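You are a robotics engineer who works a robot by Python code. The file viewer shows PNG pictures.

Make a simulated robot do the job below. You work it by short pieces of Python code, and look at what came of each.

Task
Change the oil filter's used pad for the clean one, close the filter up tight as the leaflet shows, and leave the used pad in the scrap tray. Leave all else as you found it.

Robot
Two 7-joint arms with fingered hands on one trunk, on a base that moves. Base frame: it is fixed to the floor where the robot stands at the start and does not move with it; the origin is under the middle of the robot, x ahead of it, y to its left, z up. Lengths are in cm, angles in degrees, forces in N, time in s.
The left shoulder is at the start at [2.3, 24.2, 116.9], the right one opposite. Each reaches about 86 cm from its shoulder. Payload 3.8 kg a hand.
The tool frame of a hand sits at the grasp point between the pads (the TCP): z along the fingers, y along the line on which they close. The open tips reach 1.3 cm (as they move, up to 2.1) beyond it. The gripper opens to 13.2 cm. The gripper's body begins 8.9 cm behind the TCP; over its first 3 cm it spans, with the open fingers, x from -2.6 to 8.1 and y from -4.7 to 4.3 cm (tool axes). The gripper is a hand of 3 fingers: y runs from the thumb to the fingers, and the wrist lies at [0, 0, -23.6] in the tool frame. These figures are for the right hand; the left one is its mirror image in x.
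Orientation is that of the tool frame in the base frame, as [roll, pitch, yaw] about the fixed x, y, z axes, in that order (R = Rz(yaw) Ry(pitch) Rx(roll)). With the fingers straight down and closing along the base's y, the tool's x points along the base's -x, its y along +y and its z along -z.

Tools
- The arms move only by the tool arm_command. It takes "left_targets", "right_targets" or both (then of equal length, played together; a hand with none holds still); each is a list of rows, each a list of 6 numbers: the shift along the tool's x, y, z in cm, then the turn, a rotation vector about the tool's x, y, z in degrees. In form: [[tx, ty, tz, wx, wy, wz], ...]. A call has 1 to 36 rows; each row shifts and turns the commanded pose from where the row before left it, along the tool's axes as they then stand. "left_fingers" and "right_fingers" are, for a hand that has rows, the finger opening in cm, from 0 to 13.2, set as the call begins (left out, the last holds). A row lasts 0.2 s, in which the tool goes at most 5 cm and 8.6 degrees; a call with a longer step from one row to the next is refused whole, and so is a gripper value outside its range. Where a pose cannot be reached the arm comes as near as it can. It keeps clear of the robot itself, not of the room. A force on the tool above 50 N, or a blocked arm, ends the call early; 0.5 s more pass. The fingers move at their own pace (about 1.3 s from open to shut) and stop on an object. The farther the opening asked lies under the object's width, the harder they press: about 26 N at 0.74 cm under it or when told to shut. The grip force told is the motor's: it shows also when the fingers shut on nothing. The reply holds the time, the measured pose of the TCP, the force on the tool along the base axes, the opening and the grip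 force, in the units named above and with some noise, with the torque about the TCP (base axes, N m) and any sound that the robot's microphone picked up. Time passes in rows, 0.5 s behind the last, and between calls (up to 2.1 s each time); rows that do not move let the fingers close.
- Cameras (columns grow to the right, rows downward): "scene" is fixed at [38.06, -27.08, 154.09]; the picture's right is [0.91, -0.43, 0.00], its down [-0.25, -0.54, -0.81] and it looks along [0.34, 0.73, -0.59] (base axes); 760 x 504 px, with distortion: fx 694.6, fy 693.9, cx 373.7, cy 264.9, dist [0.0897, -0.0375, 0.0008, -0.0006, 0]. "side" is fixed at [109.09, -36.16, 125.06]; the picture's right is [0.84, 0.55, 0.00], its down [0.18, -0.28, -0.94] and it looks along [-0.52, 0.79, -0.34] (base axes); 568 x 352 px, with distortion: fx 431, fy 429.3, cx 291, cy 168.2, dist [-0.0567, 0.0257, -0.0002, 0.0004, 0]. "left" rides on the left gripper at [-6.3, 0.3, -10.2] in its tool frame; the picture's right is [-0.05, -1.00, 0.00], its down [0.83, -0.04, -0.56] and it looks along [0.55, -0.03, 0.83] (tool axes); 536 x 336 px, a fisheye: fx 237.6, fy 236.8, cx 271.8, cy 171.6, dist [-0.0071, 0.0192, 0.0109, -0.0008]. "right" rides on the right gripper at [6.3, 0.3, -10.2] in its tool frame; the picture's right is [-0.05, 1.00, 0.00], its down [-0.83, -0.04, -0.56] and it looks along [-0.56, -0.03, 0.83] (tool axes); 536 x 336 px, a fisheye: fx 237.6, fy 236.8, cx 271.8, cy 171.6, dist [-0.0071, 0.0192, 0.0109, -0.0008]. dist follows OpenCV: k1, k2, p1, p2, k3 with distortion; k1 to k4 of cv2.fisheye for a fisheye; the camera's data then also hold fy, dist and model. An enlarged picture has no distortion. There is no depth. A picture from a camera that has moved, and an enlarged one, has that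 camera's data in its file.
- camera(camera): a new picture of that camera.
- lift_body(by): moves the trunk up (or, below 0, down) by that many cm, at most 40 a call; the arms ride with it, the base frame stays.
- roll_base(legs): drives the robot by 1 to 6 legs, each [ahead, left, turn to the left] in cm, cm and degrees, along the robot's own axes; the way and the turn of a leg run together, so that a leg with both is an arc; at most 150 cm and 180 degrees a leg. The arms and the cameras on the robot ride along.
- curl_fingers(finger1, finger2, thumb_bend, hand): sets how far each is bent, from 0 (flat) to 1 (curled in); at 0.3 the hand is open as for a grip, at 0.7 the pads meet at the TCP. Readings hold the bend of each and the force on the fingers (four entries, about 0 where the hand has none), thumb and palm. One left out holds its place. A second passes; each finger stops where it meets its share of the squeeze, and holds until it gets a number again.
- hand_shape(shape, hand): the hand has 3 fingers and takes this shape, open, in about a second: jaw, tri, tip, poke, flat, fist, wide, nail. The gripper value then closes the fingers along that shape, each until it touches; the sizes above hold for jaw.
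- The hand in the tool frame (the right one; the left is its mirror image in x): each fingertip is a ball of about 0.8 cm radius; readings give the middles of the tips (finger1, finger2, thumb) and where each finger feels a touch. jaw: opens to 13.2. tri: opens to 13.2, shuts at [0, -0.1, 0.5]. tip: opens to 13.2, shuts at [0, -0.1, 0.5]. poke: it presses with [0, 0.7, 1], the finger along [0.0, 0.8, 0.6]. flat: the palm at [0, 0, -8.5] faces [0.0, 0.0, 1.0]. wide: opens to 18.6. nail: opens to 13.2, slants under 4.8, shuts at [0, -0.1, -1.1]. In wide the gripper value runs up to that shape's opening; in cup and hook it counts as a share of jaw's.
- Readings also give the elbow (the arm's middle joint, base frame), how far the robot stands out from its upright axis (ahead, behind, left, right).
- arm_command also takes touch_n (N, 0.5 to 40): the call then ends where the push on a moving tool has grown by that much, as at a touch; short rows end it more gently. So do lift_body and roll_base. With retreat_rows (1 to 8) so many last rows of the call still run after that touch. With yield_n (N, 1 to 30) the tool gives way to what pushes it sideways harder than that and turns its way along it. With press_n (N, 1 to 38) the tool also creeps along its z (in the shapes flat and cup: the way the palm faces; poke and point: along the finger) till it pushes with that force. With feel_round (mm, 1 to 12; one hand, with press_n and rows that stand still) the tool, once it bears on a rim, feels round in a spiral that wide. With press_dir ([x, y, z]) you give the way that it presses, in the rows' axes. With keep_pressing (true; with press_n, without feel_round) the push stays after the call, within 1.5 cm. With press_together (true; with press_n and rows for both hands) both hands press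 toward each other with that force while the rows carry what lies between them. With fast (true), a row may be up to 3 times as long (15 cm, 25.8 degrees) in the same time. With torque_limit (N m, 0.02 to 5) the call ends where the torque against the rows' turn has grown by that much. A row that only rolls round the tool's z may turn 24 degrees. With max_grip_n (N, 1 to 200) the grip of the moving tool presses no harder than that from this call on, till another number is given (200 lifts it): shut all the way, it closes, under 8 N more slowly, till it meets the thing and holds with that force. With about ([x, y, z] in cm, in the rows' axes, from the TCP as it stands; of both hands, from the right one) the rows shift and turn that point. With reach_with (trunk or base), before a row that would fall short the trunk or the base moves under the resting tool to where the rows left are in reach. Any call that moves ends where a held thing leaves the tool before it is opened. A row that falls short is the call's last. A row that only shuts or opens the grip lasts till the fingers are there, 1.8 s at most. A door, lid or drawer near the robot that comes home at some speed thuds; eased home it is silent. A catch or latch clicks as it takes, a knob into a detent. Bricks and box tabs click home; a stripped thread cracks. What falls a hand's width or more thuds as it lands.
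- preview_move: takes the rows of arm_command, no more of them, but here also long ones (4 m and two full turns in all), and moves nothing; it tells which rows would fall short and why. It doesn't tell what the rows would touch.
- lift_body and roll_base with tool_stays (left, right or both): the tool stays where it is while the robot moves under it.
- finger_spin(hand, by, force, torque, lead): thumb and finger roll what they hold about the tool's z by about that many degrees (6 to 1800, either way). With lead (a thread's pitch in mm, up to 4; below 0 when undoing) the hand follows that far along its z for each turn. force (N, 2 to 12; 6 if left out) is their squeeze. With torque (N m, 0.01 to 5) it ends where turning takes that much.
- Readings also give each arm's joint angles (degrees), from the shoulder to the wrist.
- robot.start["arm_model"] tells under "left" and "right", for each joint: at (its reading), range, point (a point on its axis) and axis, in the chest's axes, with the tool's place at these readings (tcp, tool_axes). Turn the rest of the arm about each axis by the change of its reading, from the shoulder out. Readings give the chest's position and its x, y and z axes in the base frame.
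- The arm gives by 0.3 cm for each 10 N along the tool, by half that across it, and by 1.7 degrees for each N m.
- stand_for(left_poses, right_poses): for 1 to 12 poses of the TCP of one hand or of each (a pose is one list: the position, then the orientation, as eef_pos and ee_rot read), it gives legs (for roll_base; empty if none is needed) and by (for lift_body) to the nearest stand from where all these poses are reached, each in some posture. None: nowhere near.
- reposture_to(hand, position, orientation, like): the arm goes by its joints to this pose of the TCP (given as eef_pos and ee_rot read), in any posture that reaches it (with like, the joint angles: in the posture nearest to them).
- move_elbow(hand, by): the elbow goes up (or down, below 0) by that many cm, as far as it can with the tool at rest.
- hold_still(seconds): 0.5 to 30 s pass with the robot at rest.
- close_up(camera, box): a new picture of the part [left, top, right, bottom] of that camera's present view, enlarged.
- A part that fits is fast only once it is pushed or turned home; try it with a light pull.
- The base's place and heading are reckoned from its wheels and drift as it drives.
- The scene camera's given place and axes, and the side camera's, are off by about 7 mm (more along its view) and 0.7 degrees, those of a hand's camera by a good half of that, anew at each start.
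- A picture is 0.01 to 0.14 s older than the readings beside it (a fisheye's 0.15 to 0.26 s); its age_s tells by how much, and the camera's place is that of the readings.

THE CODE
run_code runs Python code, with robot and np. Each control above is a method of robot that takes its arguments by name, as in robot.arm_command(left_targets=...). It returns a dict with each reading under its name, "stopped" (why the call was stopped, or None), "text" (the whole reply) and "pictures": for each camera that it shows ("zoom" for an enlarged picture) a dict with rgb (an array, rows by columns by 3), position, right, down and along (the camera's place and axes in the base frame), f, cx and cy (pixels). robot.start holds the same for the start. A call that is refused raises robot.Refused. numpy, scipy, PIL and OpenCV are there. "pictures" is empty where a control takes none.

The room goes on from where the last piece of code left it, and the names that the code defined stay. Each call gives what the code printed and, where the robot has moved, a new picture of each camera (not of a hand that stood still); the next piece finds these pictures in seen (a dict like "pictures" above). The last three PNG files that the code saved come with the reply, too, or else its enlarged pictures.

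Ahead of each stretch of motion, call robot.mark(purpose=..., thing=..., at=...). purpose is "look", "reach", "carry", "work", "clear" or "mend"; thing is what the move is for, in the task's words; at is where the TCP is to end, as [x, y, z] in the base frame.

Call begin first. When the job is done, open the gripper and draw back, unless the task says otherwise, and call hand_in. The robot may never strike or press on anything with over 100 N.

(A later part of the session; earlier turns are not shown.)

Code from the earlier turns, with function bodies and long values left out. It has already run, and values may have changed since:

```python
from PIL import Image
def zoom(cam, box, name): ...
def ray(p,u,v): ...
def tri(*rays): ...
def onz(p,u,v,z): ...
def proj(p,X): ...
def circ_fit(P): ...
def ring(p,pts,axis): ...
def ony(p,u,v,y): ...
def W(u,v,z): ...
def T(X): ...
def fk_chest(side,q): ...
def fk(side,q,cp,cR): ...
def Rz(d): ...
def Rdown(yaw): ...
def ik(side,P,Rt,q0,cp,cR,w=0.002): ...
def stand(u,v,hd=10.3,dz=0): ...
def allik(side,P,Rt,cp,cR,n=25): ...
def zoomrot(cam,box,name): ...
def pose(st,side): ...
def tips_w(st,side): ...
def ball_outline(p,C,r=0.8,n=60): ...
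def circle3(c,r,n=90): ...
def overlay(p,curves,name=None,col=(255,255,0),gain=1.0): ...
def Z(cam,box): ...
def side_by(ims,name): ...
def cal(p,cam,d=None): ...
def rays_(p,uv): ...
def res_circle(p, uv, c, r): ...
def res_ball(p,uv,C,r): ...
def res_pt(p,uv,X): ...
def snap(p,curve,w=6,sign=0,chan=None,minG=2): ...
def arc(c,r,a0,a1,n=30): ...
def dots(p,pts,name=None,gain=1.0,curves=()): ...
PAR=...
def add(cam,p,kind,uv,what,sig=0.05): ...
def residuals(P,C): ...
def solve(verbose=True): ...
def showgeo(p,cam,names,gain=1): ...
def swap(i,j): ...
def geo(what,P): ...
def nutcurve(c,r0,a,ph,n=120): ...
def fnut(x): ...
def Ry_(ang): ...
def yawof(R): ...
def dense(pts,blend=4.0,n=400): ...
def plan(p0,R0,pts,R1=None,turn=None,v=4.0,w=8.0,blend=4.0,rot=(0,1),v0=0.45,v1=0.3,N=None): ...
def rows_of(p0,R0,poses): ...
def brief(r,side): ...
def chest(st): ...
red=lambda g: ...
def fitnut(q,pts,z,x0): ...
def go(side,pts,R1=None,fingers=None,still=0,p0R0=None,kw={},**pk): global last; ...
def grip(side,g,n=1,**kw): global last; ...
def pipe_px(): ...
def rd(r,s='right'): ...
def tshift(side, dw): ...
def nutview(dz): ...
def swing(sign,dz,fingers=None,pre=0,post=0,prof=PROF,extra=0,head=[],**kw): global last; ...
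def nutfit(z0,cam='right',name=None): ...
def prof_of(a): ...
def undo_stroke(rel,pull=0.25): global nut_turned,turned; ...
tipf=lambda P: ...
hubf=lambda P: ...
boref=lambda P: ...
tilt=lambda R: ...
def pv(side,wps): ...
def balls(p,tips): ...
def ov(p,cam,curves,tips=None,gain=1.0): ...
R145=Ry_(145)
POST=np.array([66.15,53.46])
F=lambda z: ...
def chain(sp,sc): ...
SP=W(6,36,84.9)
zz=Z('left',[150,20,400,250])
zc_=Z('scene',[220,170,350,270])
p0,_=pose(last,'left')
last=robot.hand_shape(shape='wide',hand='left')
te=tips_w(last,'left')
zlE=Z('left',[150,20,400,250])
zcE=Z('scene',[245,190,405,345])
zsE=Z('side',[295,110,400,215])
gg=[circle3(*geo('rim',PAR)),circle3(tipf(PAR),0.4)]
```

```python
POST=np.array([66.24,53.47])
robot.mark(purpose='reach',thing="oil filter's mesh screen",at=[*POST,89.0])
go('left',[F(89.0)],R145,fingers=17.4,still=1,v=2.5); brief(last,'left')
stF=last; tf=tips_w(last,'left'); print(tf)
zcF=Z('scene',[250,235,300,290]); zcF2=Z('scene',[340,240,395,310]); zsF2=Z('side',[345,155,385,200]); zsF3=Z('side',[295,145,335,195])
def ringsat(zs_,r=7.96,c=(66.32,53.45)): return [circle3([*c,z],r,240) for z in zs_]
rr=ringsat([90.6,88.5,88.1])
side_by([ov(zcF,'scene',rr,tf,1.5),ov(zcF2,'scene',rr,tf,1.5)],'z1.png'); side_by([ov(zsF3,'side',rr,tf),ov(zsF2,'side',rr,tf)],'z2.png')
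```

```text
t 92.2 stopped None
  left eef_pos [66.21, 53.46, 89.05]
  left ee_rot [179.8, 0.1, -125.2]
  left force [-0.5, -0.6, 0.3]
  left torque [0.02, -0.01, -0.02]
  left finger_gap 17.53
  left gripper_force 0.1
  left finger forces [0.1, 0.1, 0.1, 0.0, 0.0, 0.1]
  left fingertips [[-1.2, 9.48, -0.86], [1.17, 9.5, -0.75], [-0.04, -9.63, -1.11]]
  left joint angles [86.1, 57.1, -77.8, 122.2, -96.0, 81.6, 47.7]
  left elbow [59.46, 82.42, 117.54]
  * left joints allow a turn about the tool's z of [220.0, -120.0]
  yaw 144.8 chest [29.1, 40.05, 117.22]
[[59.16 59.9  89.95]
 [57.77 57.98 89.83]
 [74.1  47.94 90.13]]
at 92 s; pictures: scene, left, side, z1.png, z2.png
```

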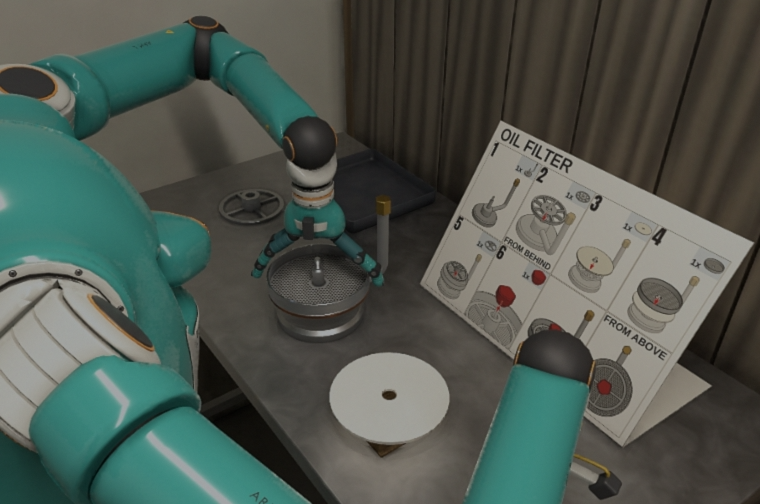

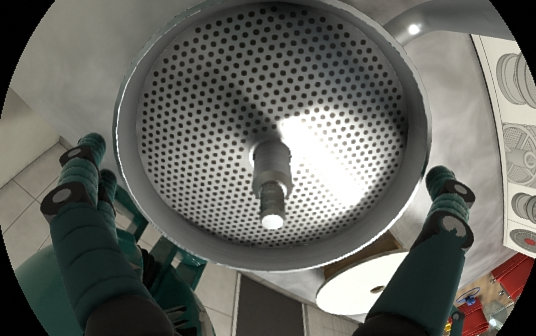

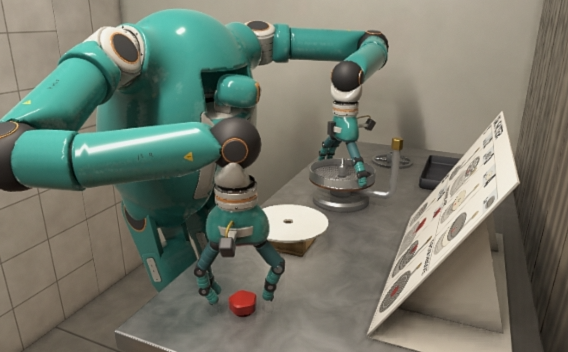

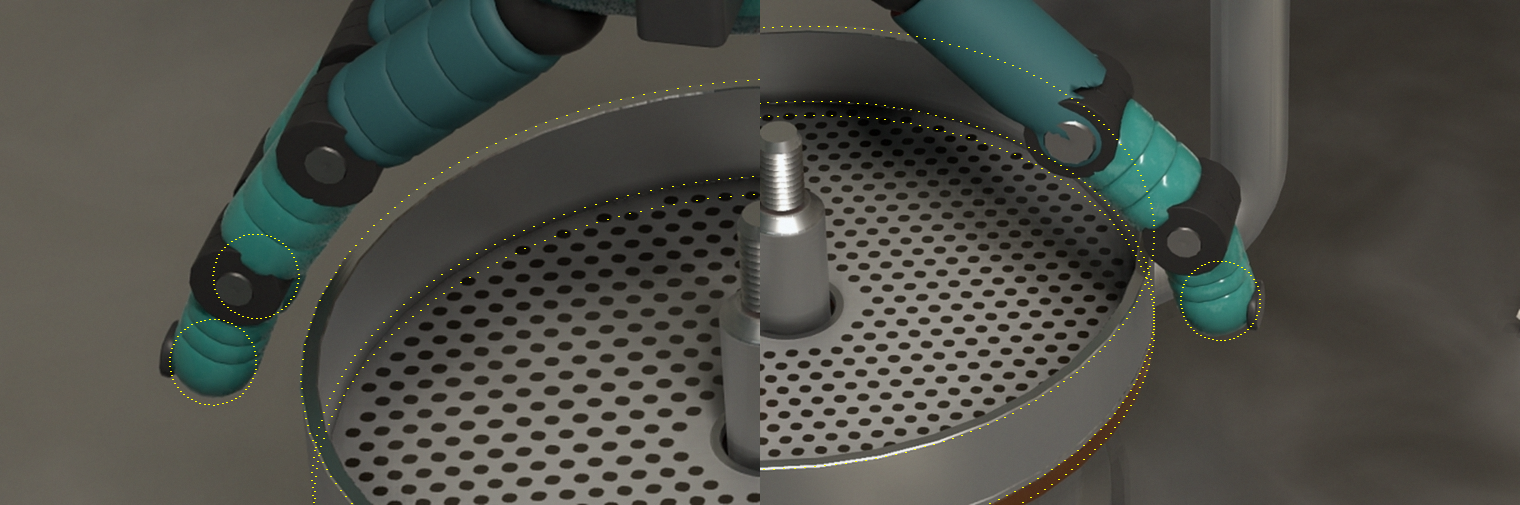

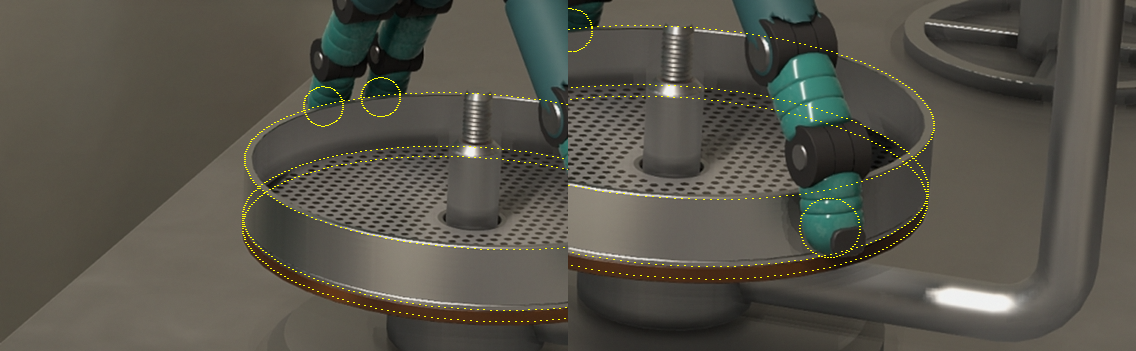

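```python
last=robot.arm_command(left_targets=[[0,0,-0.3,0,0,0]]+[[0.]*6]*5,left_fingers=13.0,max_grip_n=10); brief(last,'left')
stG=last; tg=tips_w(last,'left'); print(tg)
zcF=Z('scene',[250,235,300,290]); zcF2=Z('scene',[340,240,395,310]); zsF2=Z('side',[345,155,385,200]); zlG=Z('left',[215,115,330,240])
side_by([ov(zcF,'scene',[],tg,1.5),ov(zcF2,'scene',[],tg,1.5)],'z1.png'); side_by([ov(zlG,'left',[circle3(tipf(PAR),0.4),circle3([66.3,53.45,88.65],1.05)]),ov(zsF2,'side',[],tg)],'z2.png')
```

```text
t 93.5 stopped None
  left eef_pos [66.19, 53.53, 89.35]
  left ee_rot [-179.9, 0.2, -125.2]
  left force [-0.6, 0.3, 2.2]
  left torque [-0.02, 0.0, 0.0]
  left finger_gap 15.84
  left gripper_force 10.6
  left finger forces [4.5, 5.5, 0.1, 0.0, 9.8, 0.0]
  left fingertips [[-1.15, 8.53, -0.2], [1.17, 8.61, -0.19], [-0.03, -8.79, -0.4]]
  left joint angles [86.4, 57.3, -77.5, 122.3, -95.6, 81.8, 47.7]
  left elbow [59.85, 82.13, 117.49]
  * left_mean force [0.05, 0.11, 1.55]
  * left_touch [[-0.99, 7.72, -1.21], [0.96, 7.8, -1.28], [0.01, -8.11, -1.23]]
  * right_mean force [-0.14, -0.04, -0.21]
  * left joints allow a turn about the tool's z of [220.0, -120.0]
  yaw 144.8 chest [29.09, 40.05, 117.22]
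[[59.88 59.39 89.54]
 [58.48 57.54 89.52]
 [73.39 48.49 89.77]]
at 94 s; pictures: scene, left, side, z1.png, z2.png
```

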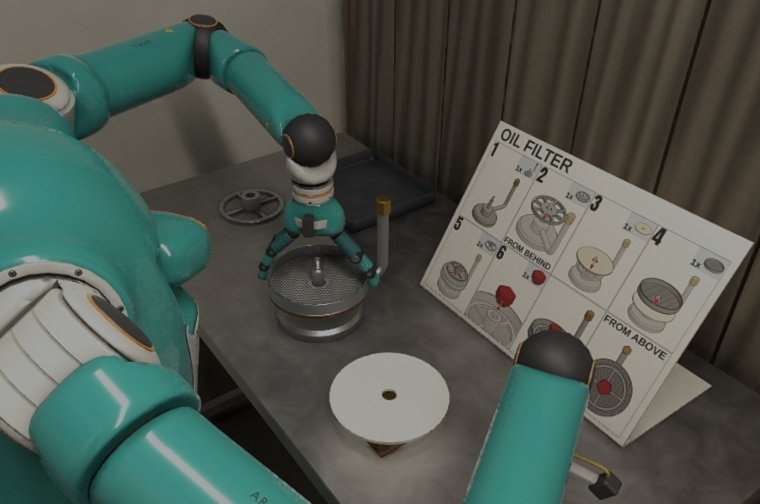

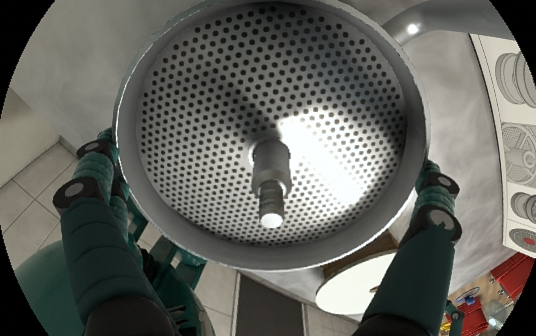

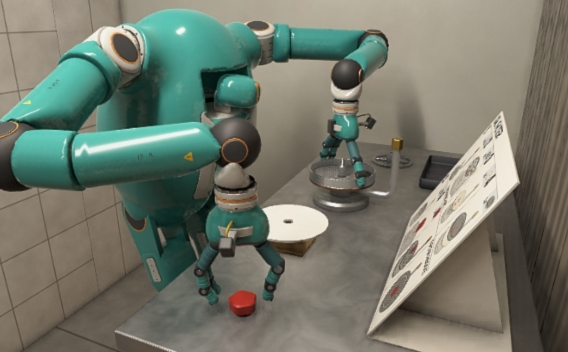

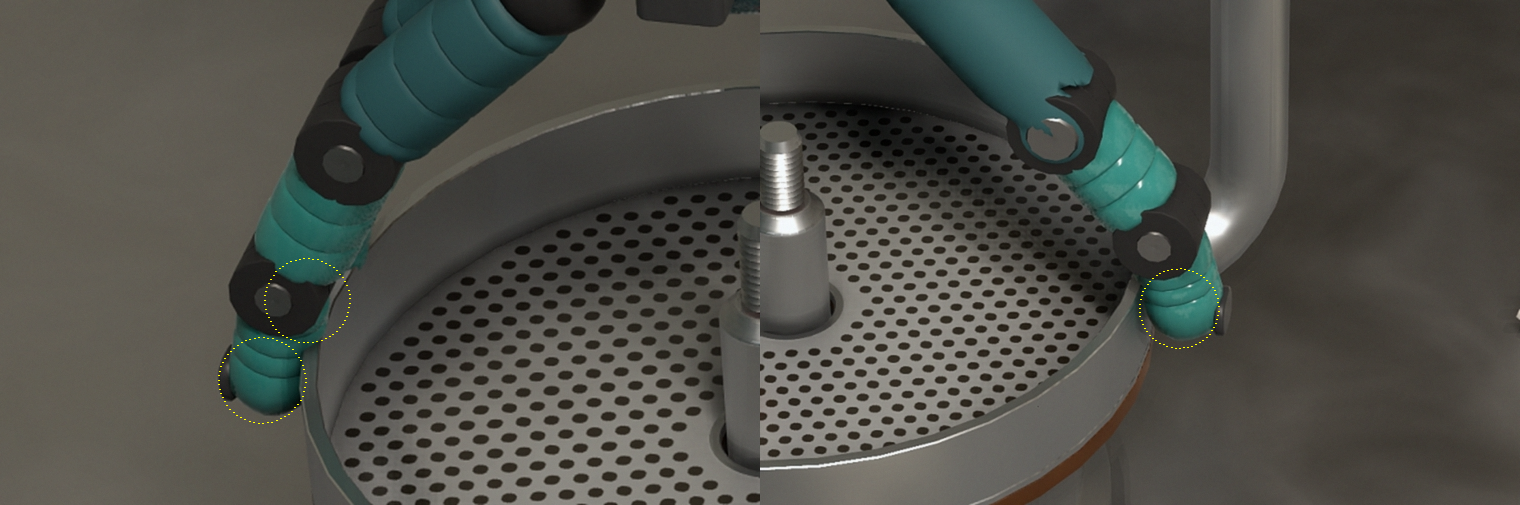

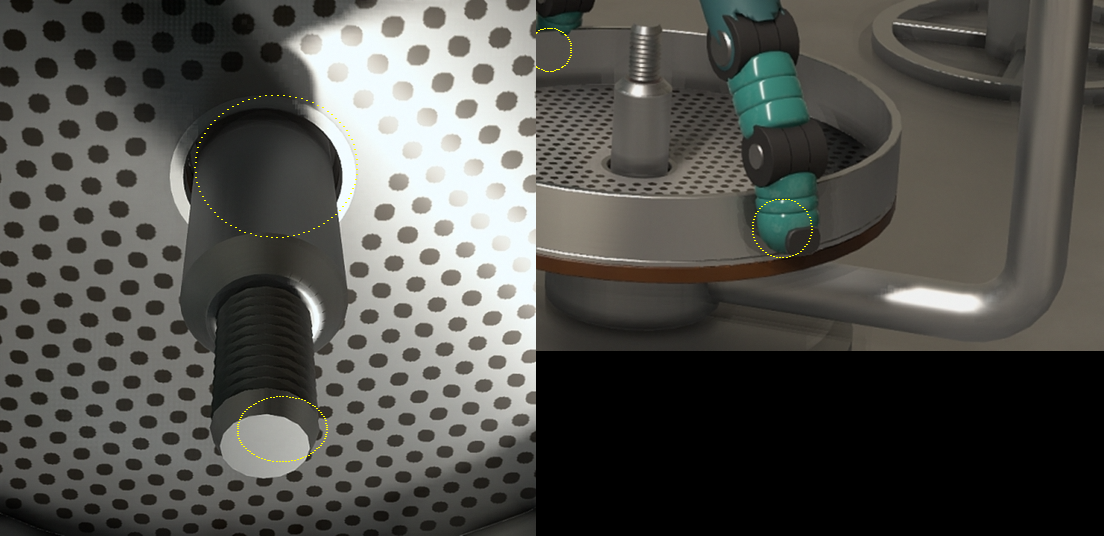

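```python
stScPick=last
SC=W(-2,20.5,83.15)
robot.mark(purpose='carry',thing="oil filter's mesh screen",at=list(SC))
last=robot.arm_command(left_targets=[[0,0,-0.5,0,0,0]]*3,touch_n=9); rd(last,'left'); print(last.get('left_touch'))
tch=last.get('left_touch')
ok=(not last['stopped']) and -6<last['left_force'][2]<-0.3 and tch is not None and len(tch)==3 and max(t[2] for t in tch)<-0.7
zs_a=Z('side',[295,135,395,215]); Image.fromarray(zs_a['rgb']).save('z2.png')
if ok:
    p0,_=pose(last,'left')
    go('left',[[p0[0],p0[1],97.2],[*W(-2,20.5,0)[:2],96],[*SC[:2],84.2]],R145,blend=[1.7,4.5],v0=0.3); rd(last,'left'); print(last['left_fingertips'],last.get('left_touch'),last['left_joint angles'],last['left_elbow'])
    last=robot.arm_command(left_targets=[[0,0,0.35,0,0,0]]*4,touch_n=2.0); rd(last,'left'); print(last.get('left_touch'))
zz=Z('left',[120,0,430,280]); zc_=Z('scene',[200,170,400,345])
side_by([Image.fromarray(zz['rgb']),Image.fromarray(zc_['rgb'])],'z1.png')
```

```text
94.5 None [66.31, 53.55, 90.81] yaw 144.8 F [0.0, -0.5, -2.3] T [0.0, 0.01, 0.01] gap 15.82 [4.3, 4.9, 0.0, 0.0, 9.3, 0.1] []
[[-1.02, 7.7, -1.09], [0.99, 7.77, -1.05], [-0.02, -8.22, -1.09]]
97.3 None [60.56, 73.22, 84.18] yaw 145.1 F [0.0, -0.3, -1.3] T [0.02, 0.0, -0.01] gap 15.8 [4.3, 4.8, 0.1, 0.0, 9.1, 0.0] []
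[[-1.15, 8.53, -0.2], [1.17, 8.61, -0.19], [-0.03, -8.79, -0.4]] [[-1.03, 7.68, -1.12], [0.94, 7.79, -1.1], [0.03, -8.14, -1.07]] [66.5, 91.1, -79.3, 130.8, -101.8, 65.4, 22.4] [43.7, 94.21, 120.82]
98.8 stopped in row 4 (left hand): the force on the tool changed by as much as was asked; the commanded pose now lies on the row's line, as far along as the tool got [60.46, 73.16, 83.15] yaw 145.1 F [0.1, 0.0, -0.1] T [-0.01, -0.03, -0.01] gap 15.81 [4.2, 4.8, 0.0, 0.1, 9.2, 0.0] []
[[-0.97, 7.71, -1.13], [1.02, 7.83, -1.1], [0.07, -8.15, -1.07]]
at 99 s; pictures: scene, left, side, z2.png, z1.png
```

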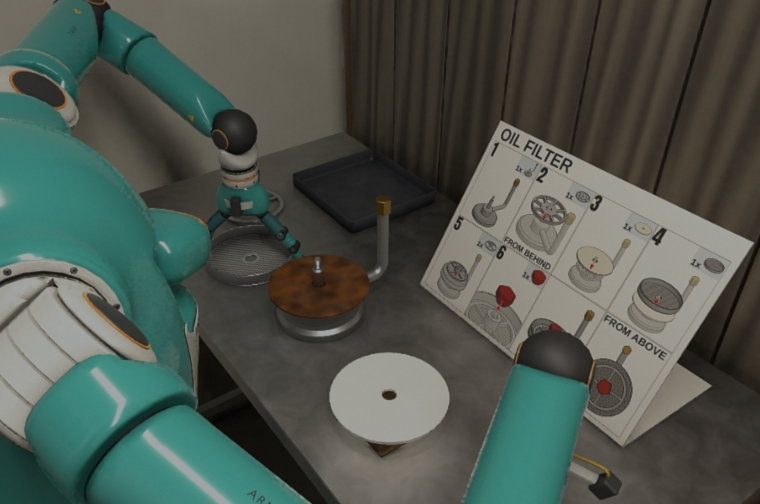

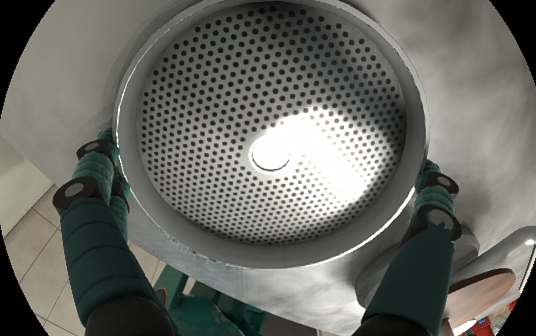

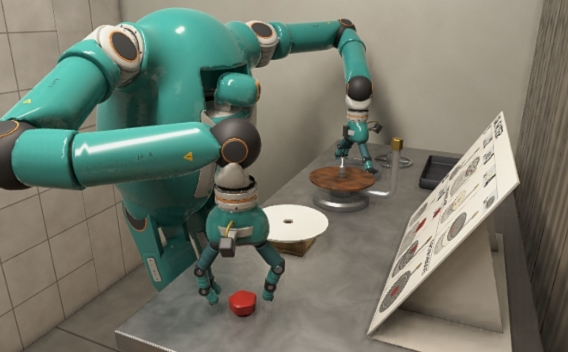

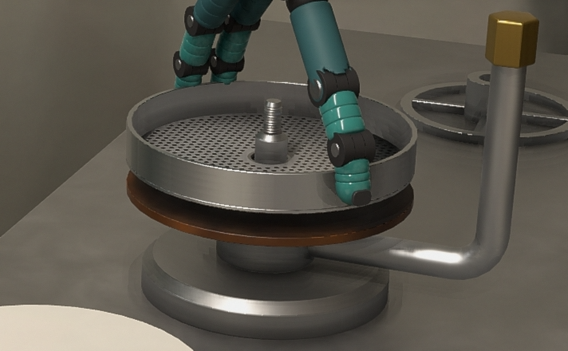

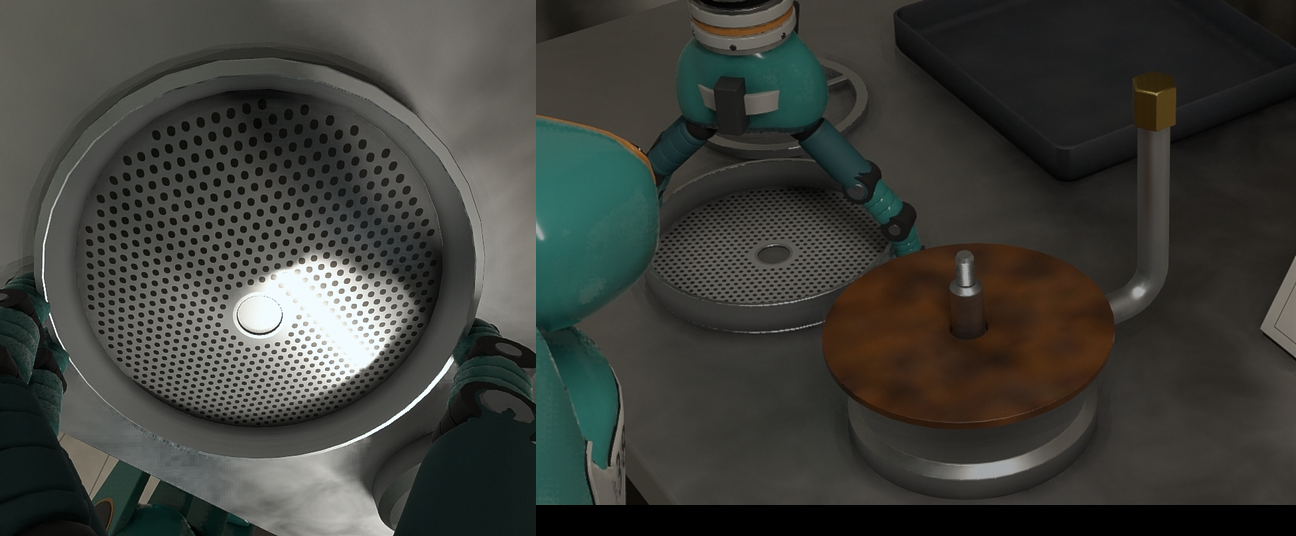

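```python
stScDown=last
p0,_=pose(last,'left')
robot.mark(purpose='clear',thing="oil filter's mesh screen",at=[p0[0],p0[1],86.0])
last=robot.arm_command(left_targets=[[0.]*6,[0,0,-0.3,0,0,0]],left_fingers=17.6); rd(last,'left')
robot.mark(purpose='reach',thing="used pad",at=[*POST,87.6])
p0,_=pose(last,'left')
go('left',[[p0[0],p0[1],92.5],F(93.0),F(87.6)],R145,blend=[4,3],still=1); brief(last,'left')
stH=last; th=tips_w(last,'left'); print(th)
zlH=Z('left',[90,0,450,300]); zsH=Z('side',[295,135,395,215]); zcH=Z('scene',[245,225,400,330])
rr=ringsat([88.5,88.08],7.97,(66.3,53.44))
side_by([ov(zlH,'left',rr[:1]),ov(zcH,'scene',rr,th,1.4)],'z1.png'); side_by([ov(zsH,'side',rr,th)],'z2.png')
```

```text
100.4 None [60.47, 73.34, 83.47] yaw 145.1 F [-0.5, -0.4, -0.3] T [0.01, -0.01, -0.01] gap 17.41 [0.1, 0.1, 0.1, 0.0, 0.1, 0.1] []
t 102.7 stopped None
  left eef_pos [66.2, 53.34, 87.71]
  left ee_rot [-179.7, 0.2, -124.9]
  left force [0.6, 0.2, -0.8]
  left torque [0.04, 0.01, -0.02]
  left finger_gap 17.41
  left gripper_force 0.1
  left finger forces [0.0, 0.1, 0.1, 0.1, 0.0, 0.0]
  left fingertips [[-1.2, 9.55, -0.96], [1.18, 9.55, -0.9], [0.02, -9.73, -1.1]]
  left joint angles [82.2, 55.6, -76.7, 121.2, -98.9, 82.0, 47.6]
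  left elbow [59.64, 82.05, 116.18]
  * left joints allow a turn about the tool's z of [220.0, -130.0]
  yaw 145.1 chest [28.86, 40.1, 117.33]
[[59.05 59.79 88.62]
 [57.69 57.84 88.56]
 [74.16 47.76 88.86]]
at 103 s; pictures: scene, left, side, z1.png, z2.png
```

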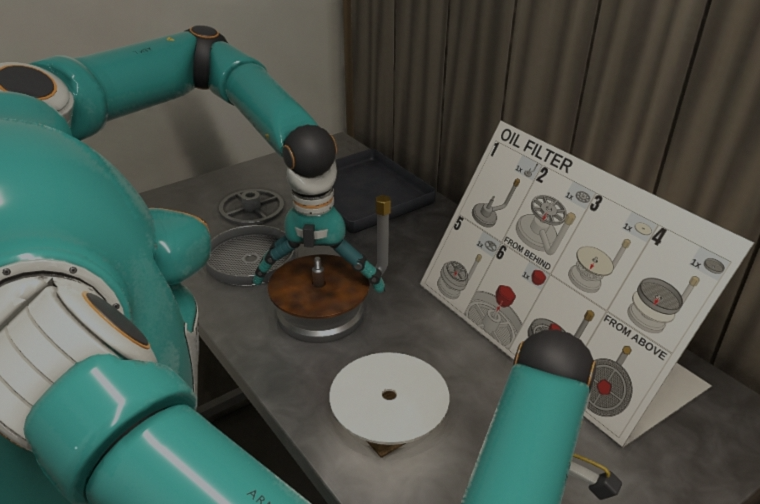

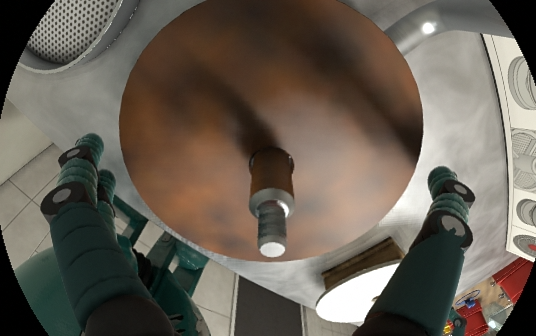

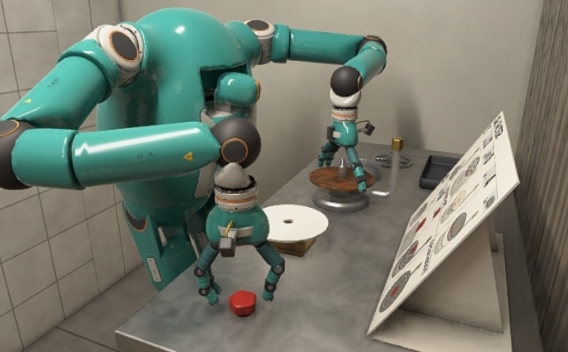

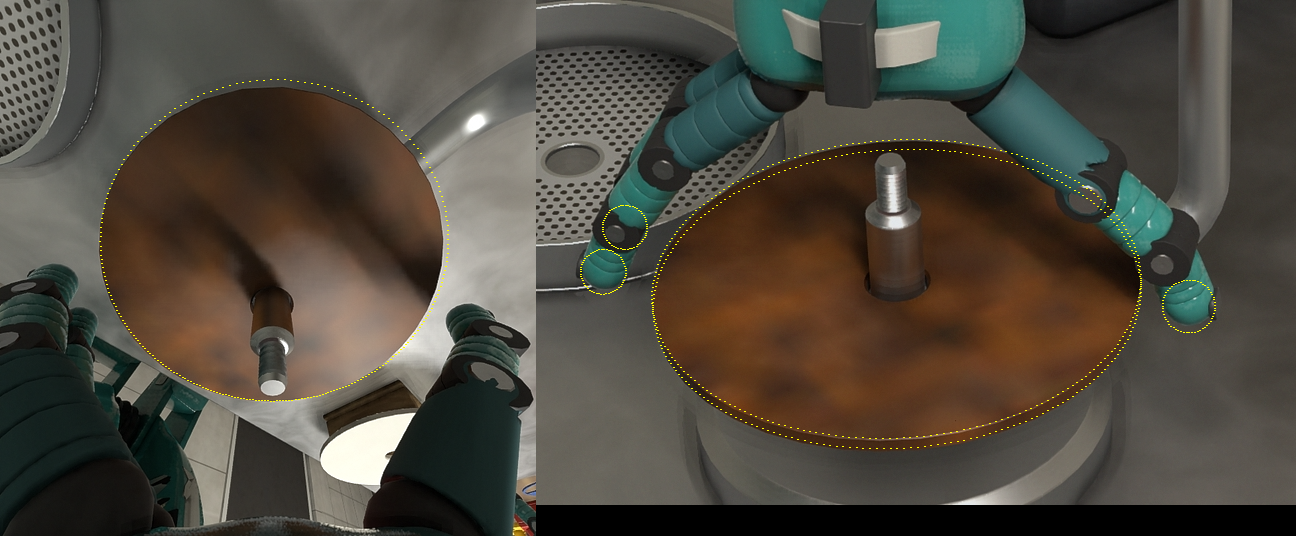

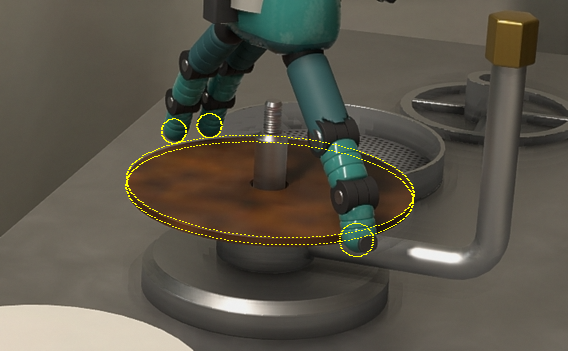

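```python
sh=tshift('left',[0.0,0.1,-0.15])
last=robot.arm_command(left_targets=[[*sh,0,0,0]]+[[0.]*6]*6,left_fingers=13.0,max_grip_n=6); brief(last,'left')
stI=last; ti=tips_w(last,'left'); print(ti)
zlI=Z('left',[90,0,450,300]); zlI2=Z('left',[215,130,330,270]); zsI=Z('side',[345,160,385,205]); zcI=Z('scene',[245,225,400,330])
side_by([ov(zlI2,'left',[circle3(tipf(PAR),0.4),circle3([66.3,53.45,88.5],1.05)]),ov(zcI,'scene',[],ti,1.4)],'z1.png'); side_by([ov(zsI,'side',[],ti)],'z2.png')
```

```text
t 104.2 stopped None
  left eef_pos [66.29, 53.45, 87.66]
  left ee_rot [-179.6, 0.2, -124.9]
  left force [0.2, 0.0, 1.4]
  left torque [0.0, -0.03, -0.02]
  left finger_gap 15.0
  left gripper_force 5.4
  left finger forces [2.5, 2.5, 0.0, 0.0, 5.3, 0.0]
  left fingertips [[-1.16, 8.24, -0.01], [1.22, 8.26, -0.02], [0.02, -8.43, -0.1]]
  left joint angles [82.0, 55.8, -76.7, 121.2, -99.1, 81.8, 47.4]
  left elbow [58.83, 82.17, 115.84]
  * left_mean force [0.25, 0.32, 2.31]
  * left_touch [[-1.18, 7.63, -0.76], [1.06, 7.61, -0.7], [-0.06, -7.81, -0.55]]
  * right_mean force [0.11, -0.22, 0.22]
  * left joints allow a turn about the tool's z of [220.0, -130.0]
  yaw 145.1 chest [28.84, 40.09, 117.33]
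[[60.2  59.12 87.62]
 [58.82 57.18 87.62]
 [73.19 48.61 87.82]]
at 104 s; pictures: scene, left, side, z1.png, z2.png
```

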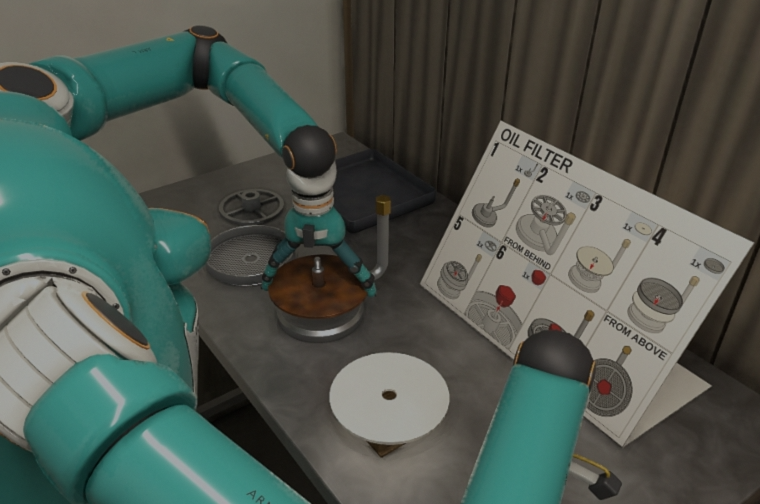

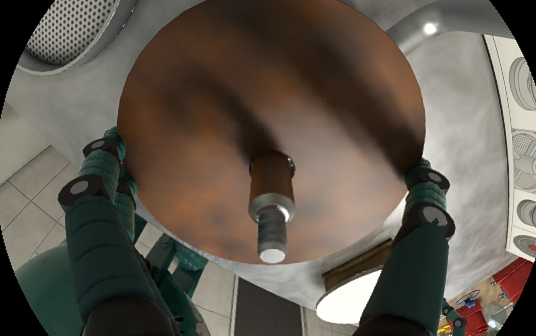

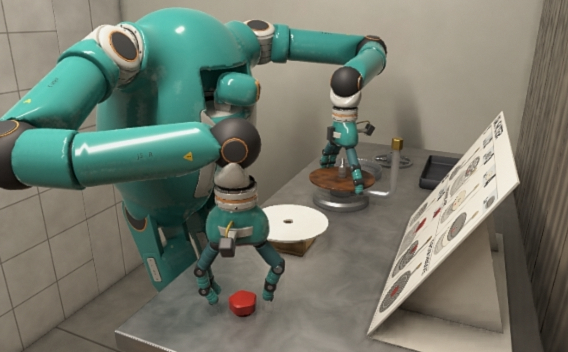

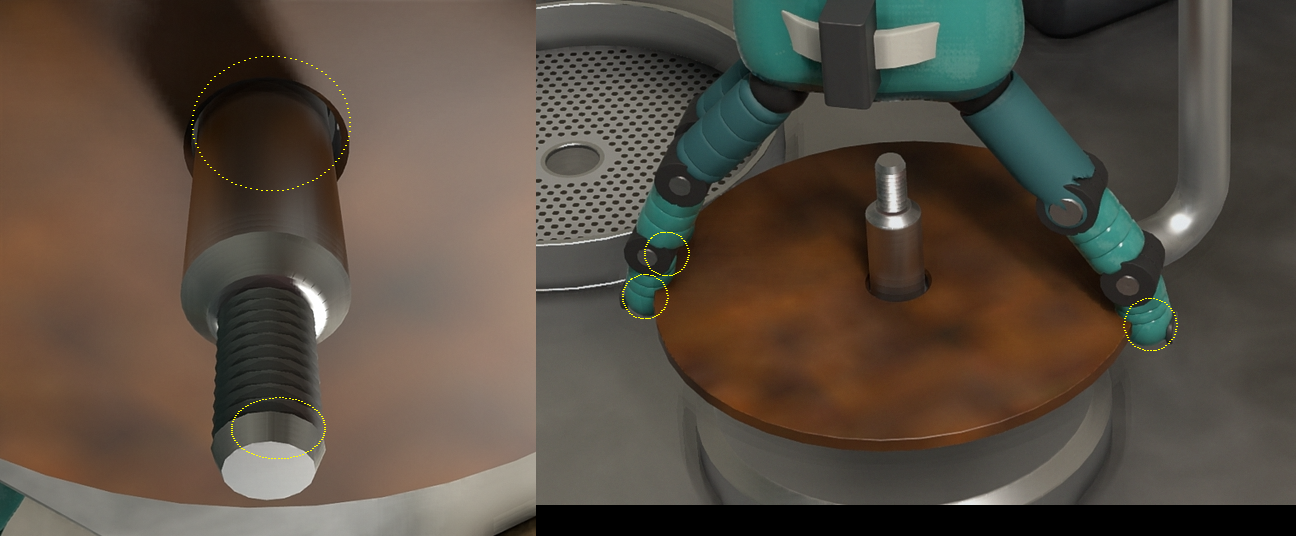

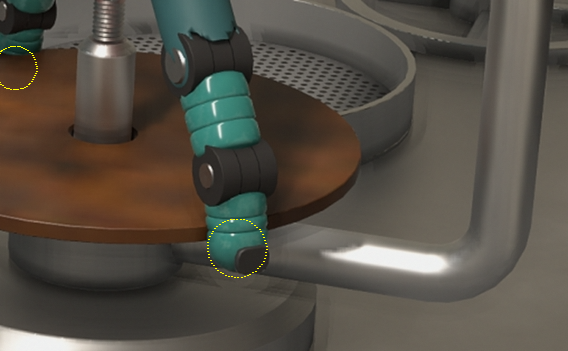

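```python
stPadPick=last
TR=W(27.5,27.8,83.4)
robot.mark(purpose='carry',thing="used pad",at=list(TR))
last=robot.arm_command(left_targets=[[0,0,-0.5,0,0,0]]*3,touch_n=9); rd(last,'left'); print(last.get('left_touch'))
tch=last.get('left_touch')
ok=(not last['stopped']) and -4<last['left_force'][2] and tch is not None and len(tch)==3 and max(t[2] for t in tch)<-0.2
zs_a=Z('side',[295,135,395,215]); Image.fromarray(zs_a['rgb']).save('z2.png')
if ok:
    p0,_=pose(last,'left')
    go('left',[[p0[0],p0[1],96.0],W(0,17,95.5),[*TR[:2],92],[*TR[:2],84.6]],R145,blend=[1.7,9,3.5],v0=0.3); rd(last,'left'); print(last['left_fingertips'],last.get('left_touch'),last['left_joint angles'],last['left_elbow'])
zz=Z('left',[60,0,480,320]); zc_=Z('scene',[280,135,450,240])
side_by([Image.fromarray(zz['rgb']),Image.fromarray(np.clip(zc_['rgb']*1.5,0,255).astype(np.uint8))],'z1.png')
```

```text
105.2 None [66.23, 53.41, 88.95] yaw 145.0 F [-1.1, 1.0, -0.5] T [-0.01, -0.02, -0.01] gap 14.97 [2.4, 2.9, 0.0, 0.1, 4.7, 0.0] []
[[-1.17, 7.73, -0.55], [1.1, 7.6, -0.59], [0.02, -7.81, -0.51]]
109.2 None [88.55, 85.61, 84.72] yaw 145.0 F [0.4, 0.4, -0.6] T [0.01, 0.02, -0.03] gap 14.98 [2.2, 2.5, 0.0, 0.0, 4.6, 0.0] []
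[[-1.18, 8.25, 0.07], [1.23, 8.11, 0.2], [-0.01, -8.33, -0.14]] [[-1.22, 7.55, -0.57], [1.1, 7.6, -0.55], [-0.04, -7.85, -0.45]] [78.8, 53.2, -73.4, 36.1, -86.0, 78.7, -37.2] [59.29, 81.65, 114.14]
at 109 s; pictures: scene, left, side, z2.png, z1.png
```

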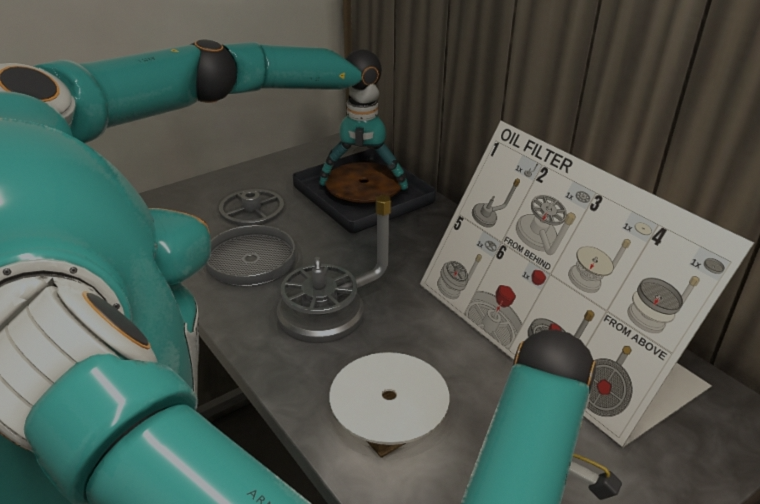

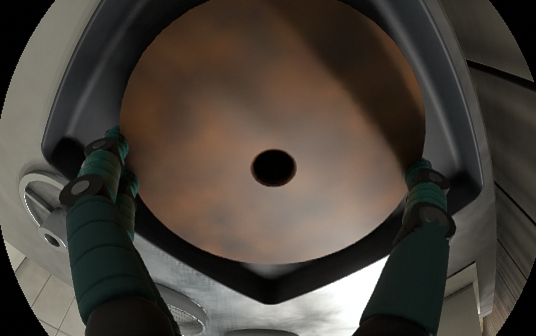

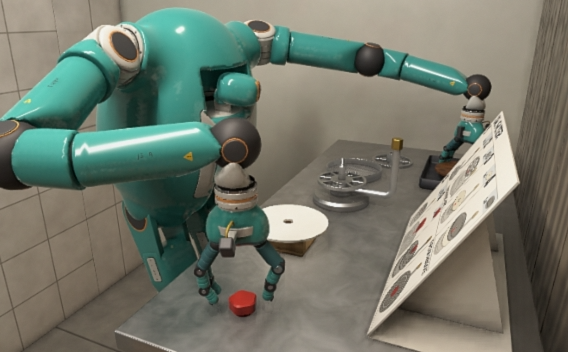

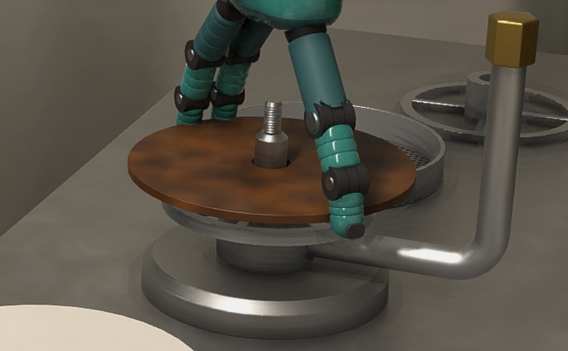

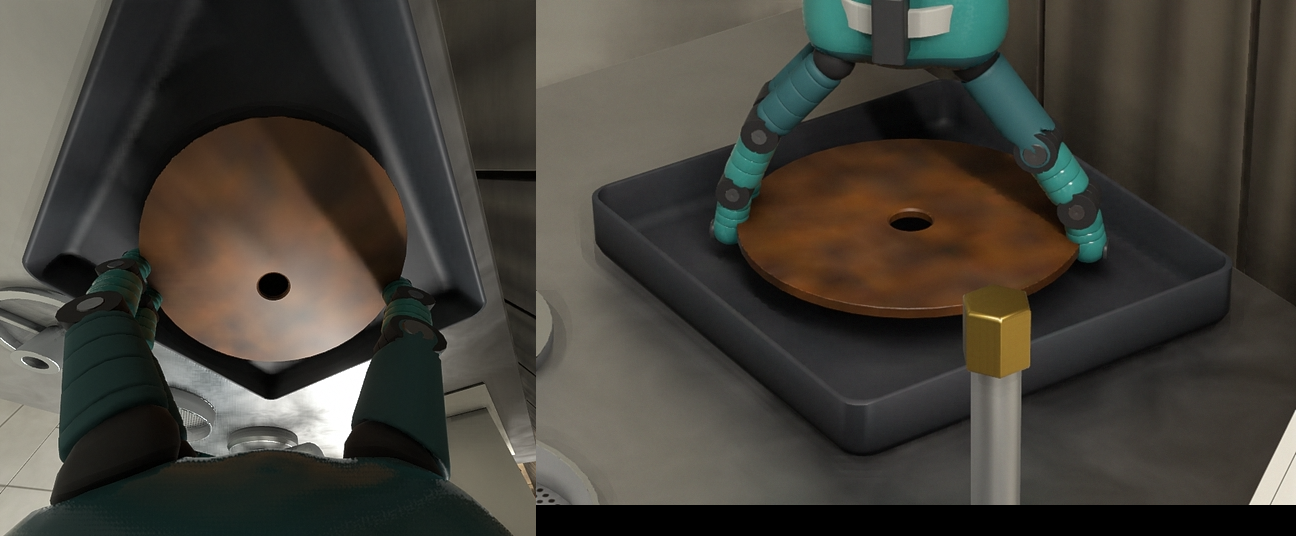

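```python
zl_hold=Z('left',[215,130,330,270]); stHold=last
last=robot.arm_command(left_targets=[[0,0,0.4,0,0,0]]*4,touch_n=1.8); rd(last,'left'); print(last.get('left_touch'))
robot.mark(purpose='clear',thing="used pad",at=list(np.array(last['left_eef_pos'])+[0,0,0.3]))
last=robot.arm_command(left_targets=[[0.]*6,[0.]*6,[0,0,-0.3,0,0,0]],left_fingers=17.6); rd(last,'left')
zc_=Z('scene',[280,135,450,240]); zw=Z('scene',[265,245,395,345]); zw2=Z('side',[300,140,400,220])
side_by([Image.fromarray(np.clip(zc_['rgb']*1.5,0,255).astype(np.uint8))],'z1.png')
side_by([Image.fromarray(np.clip(zw['rgb']*1.5,0,255).astype(np.uint8)),Image.fromarray(zw2['rgb'])],'z2.png')
side_by([Image.fromarray(zlE['rgb']),Image.fromarray(zlH['rgb']),Image.fromarray(zl_hold['rgb'])],'z3.png')
```

```text
110.8 stopped in row 4 (left hand): the force on the tool changed by as much as was asked; the commanded pose now lies on the row's line, as far along as the tool got [88.58, 85.76, 83.13] yaw 145.0 F [1.2, -0.5, -0.3] T [0.05, 0.07, -0.03] gap 14.94 [2.7, 2.9, 0.1, 0.0, 4.5, 0.1] []
[[-1.24, 7.73, -0.32], [1.08, 7.75, -0.3], [0.01, -7.93, -0.44]]
112.6 None [88.53, 85.63, 83.35] yaw 145.0 F [-0.1, 0.1, 0.4] T [0.03, -0.03, -0.01] gap 17.56 [0.0, 0.0, 0.0, 0.0, 0.0, 0.0] []
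at 113 s; pictures: scene, left, side, z1.png, z2.png, z3.png
```

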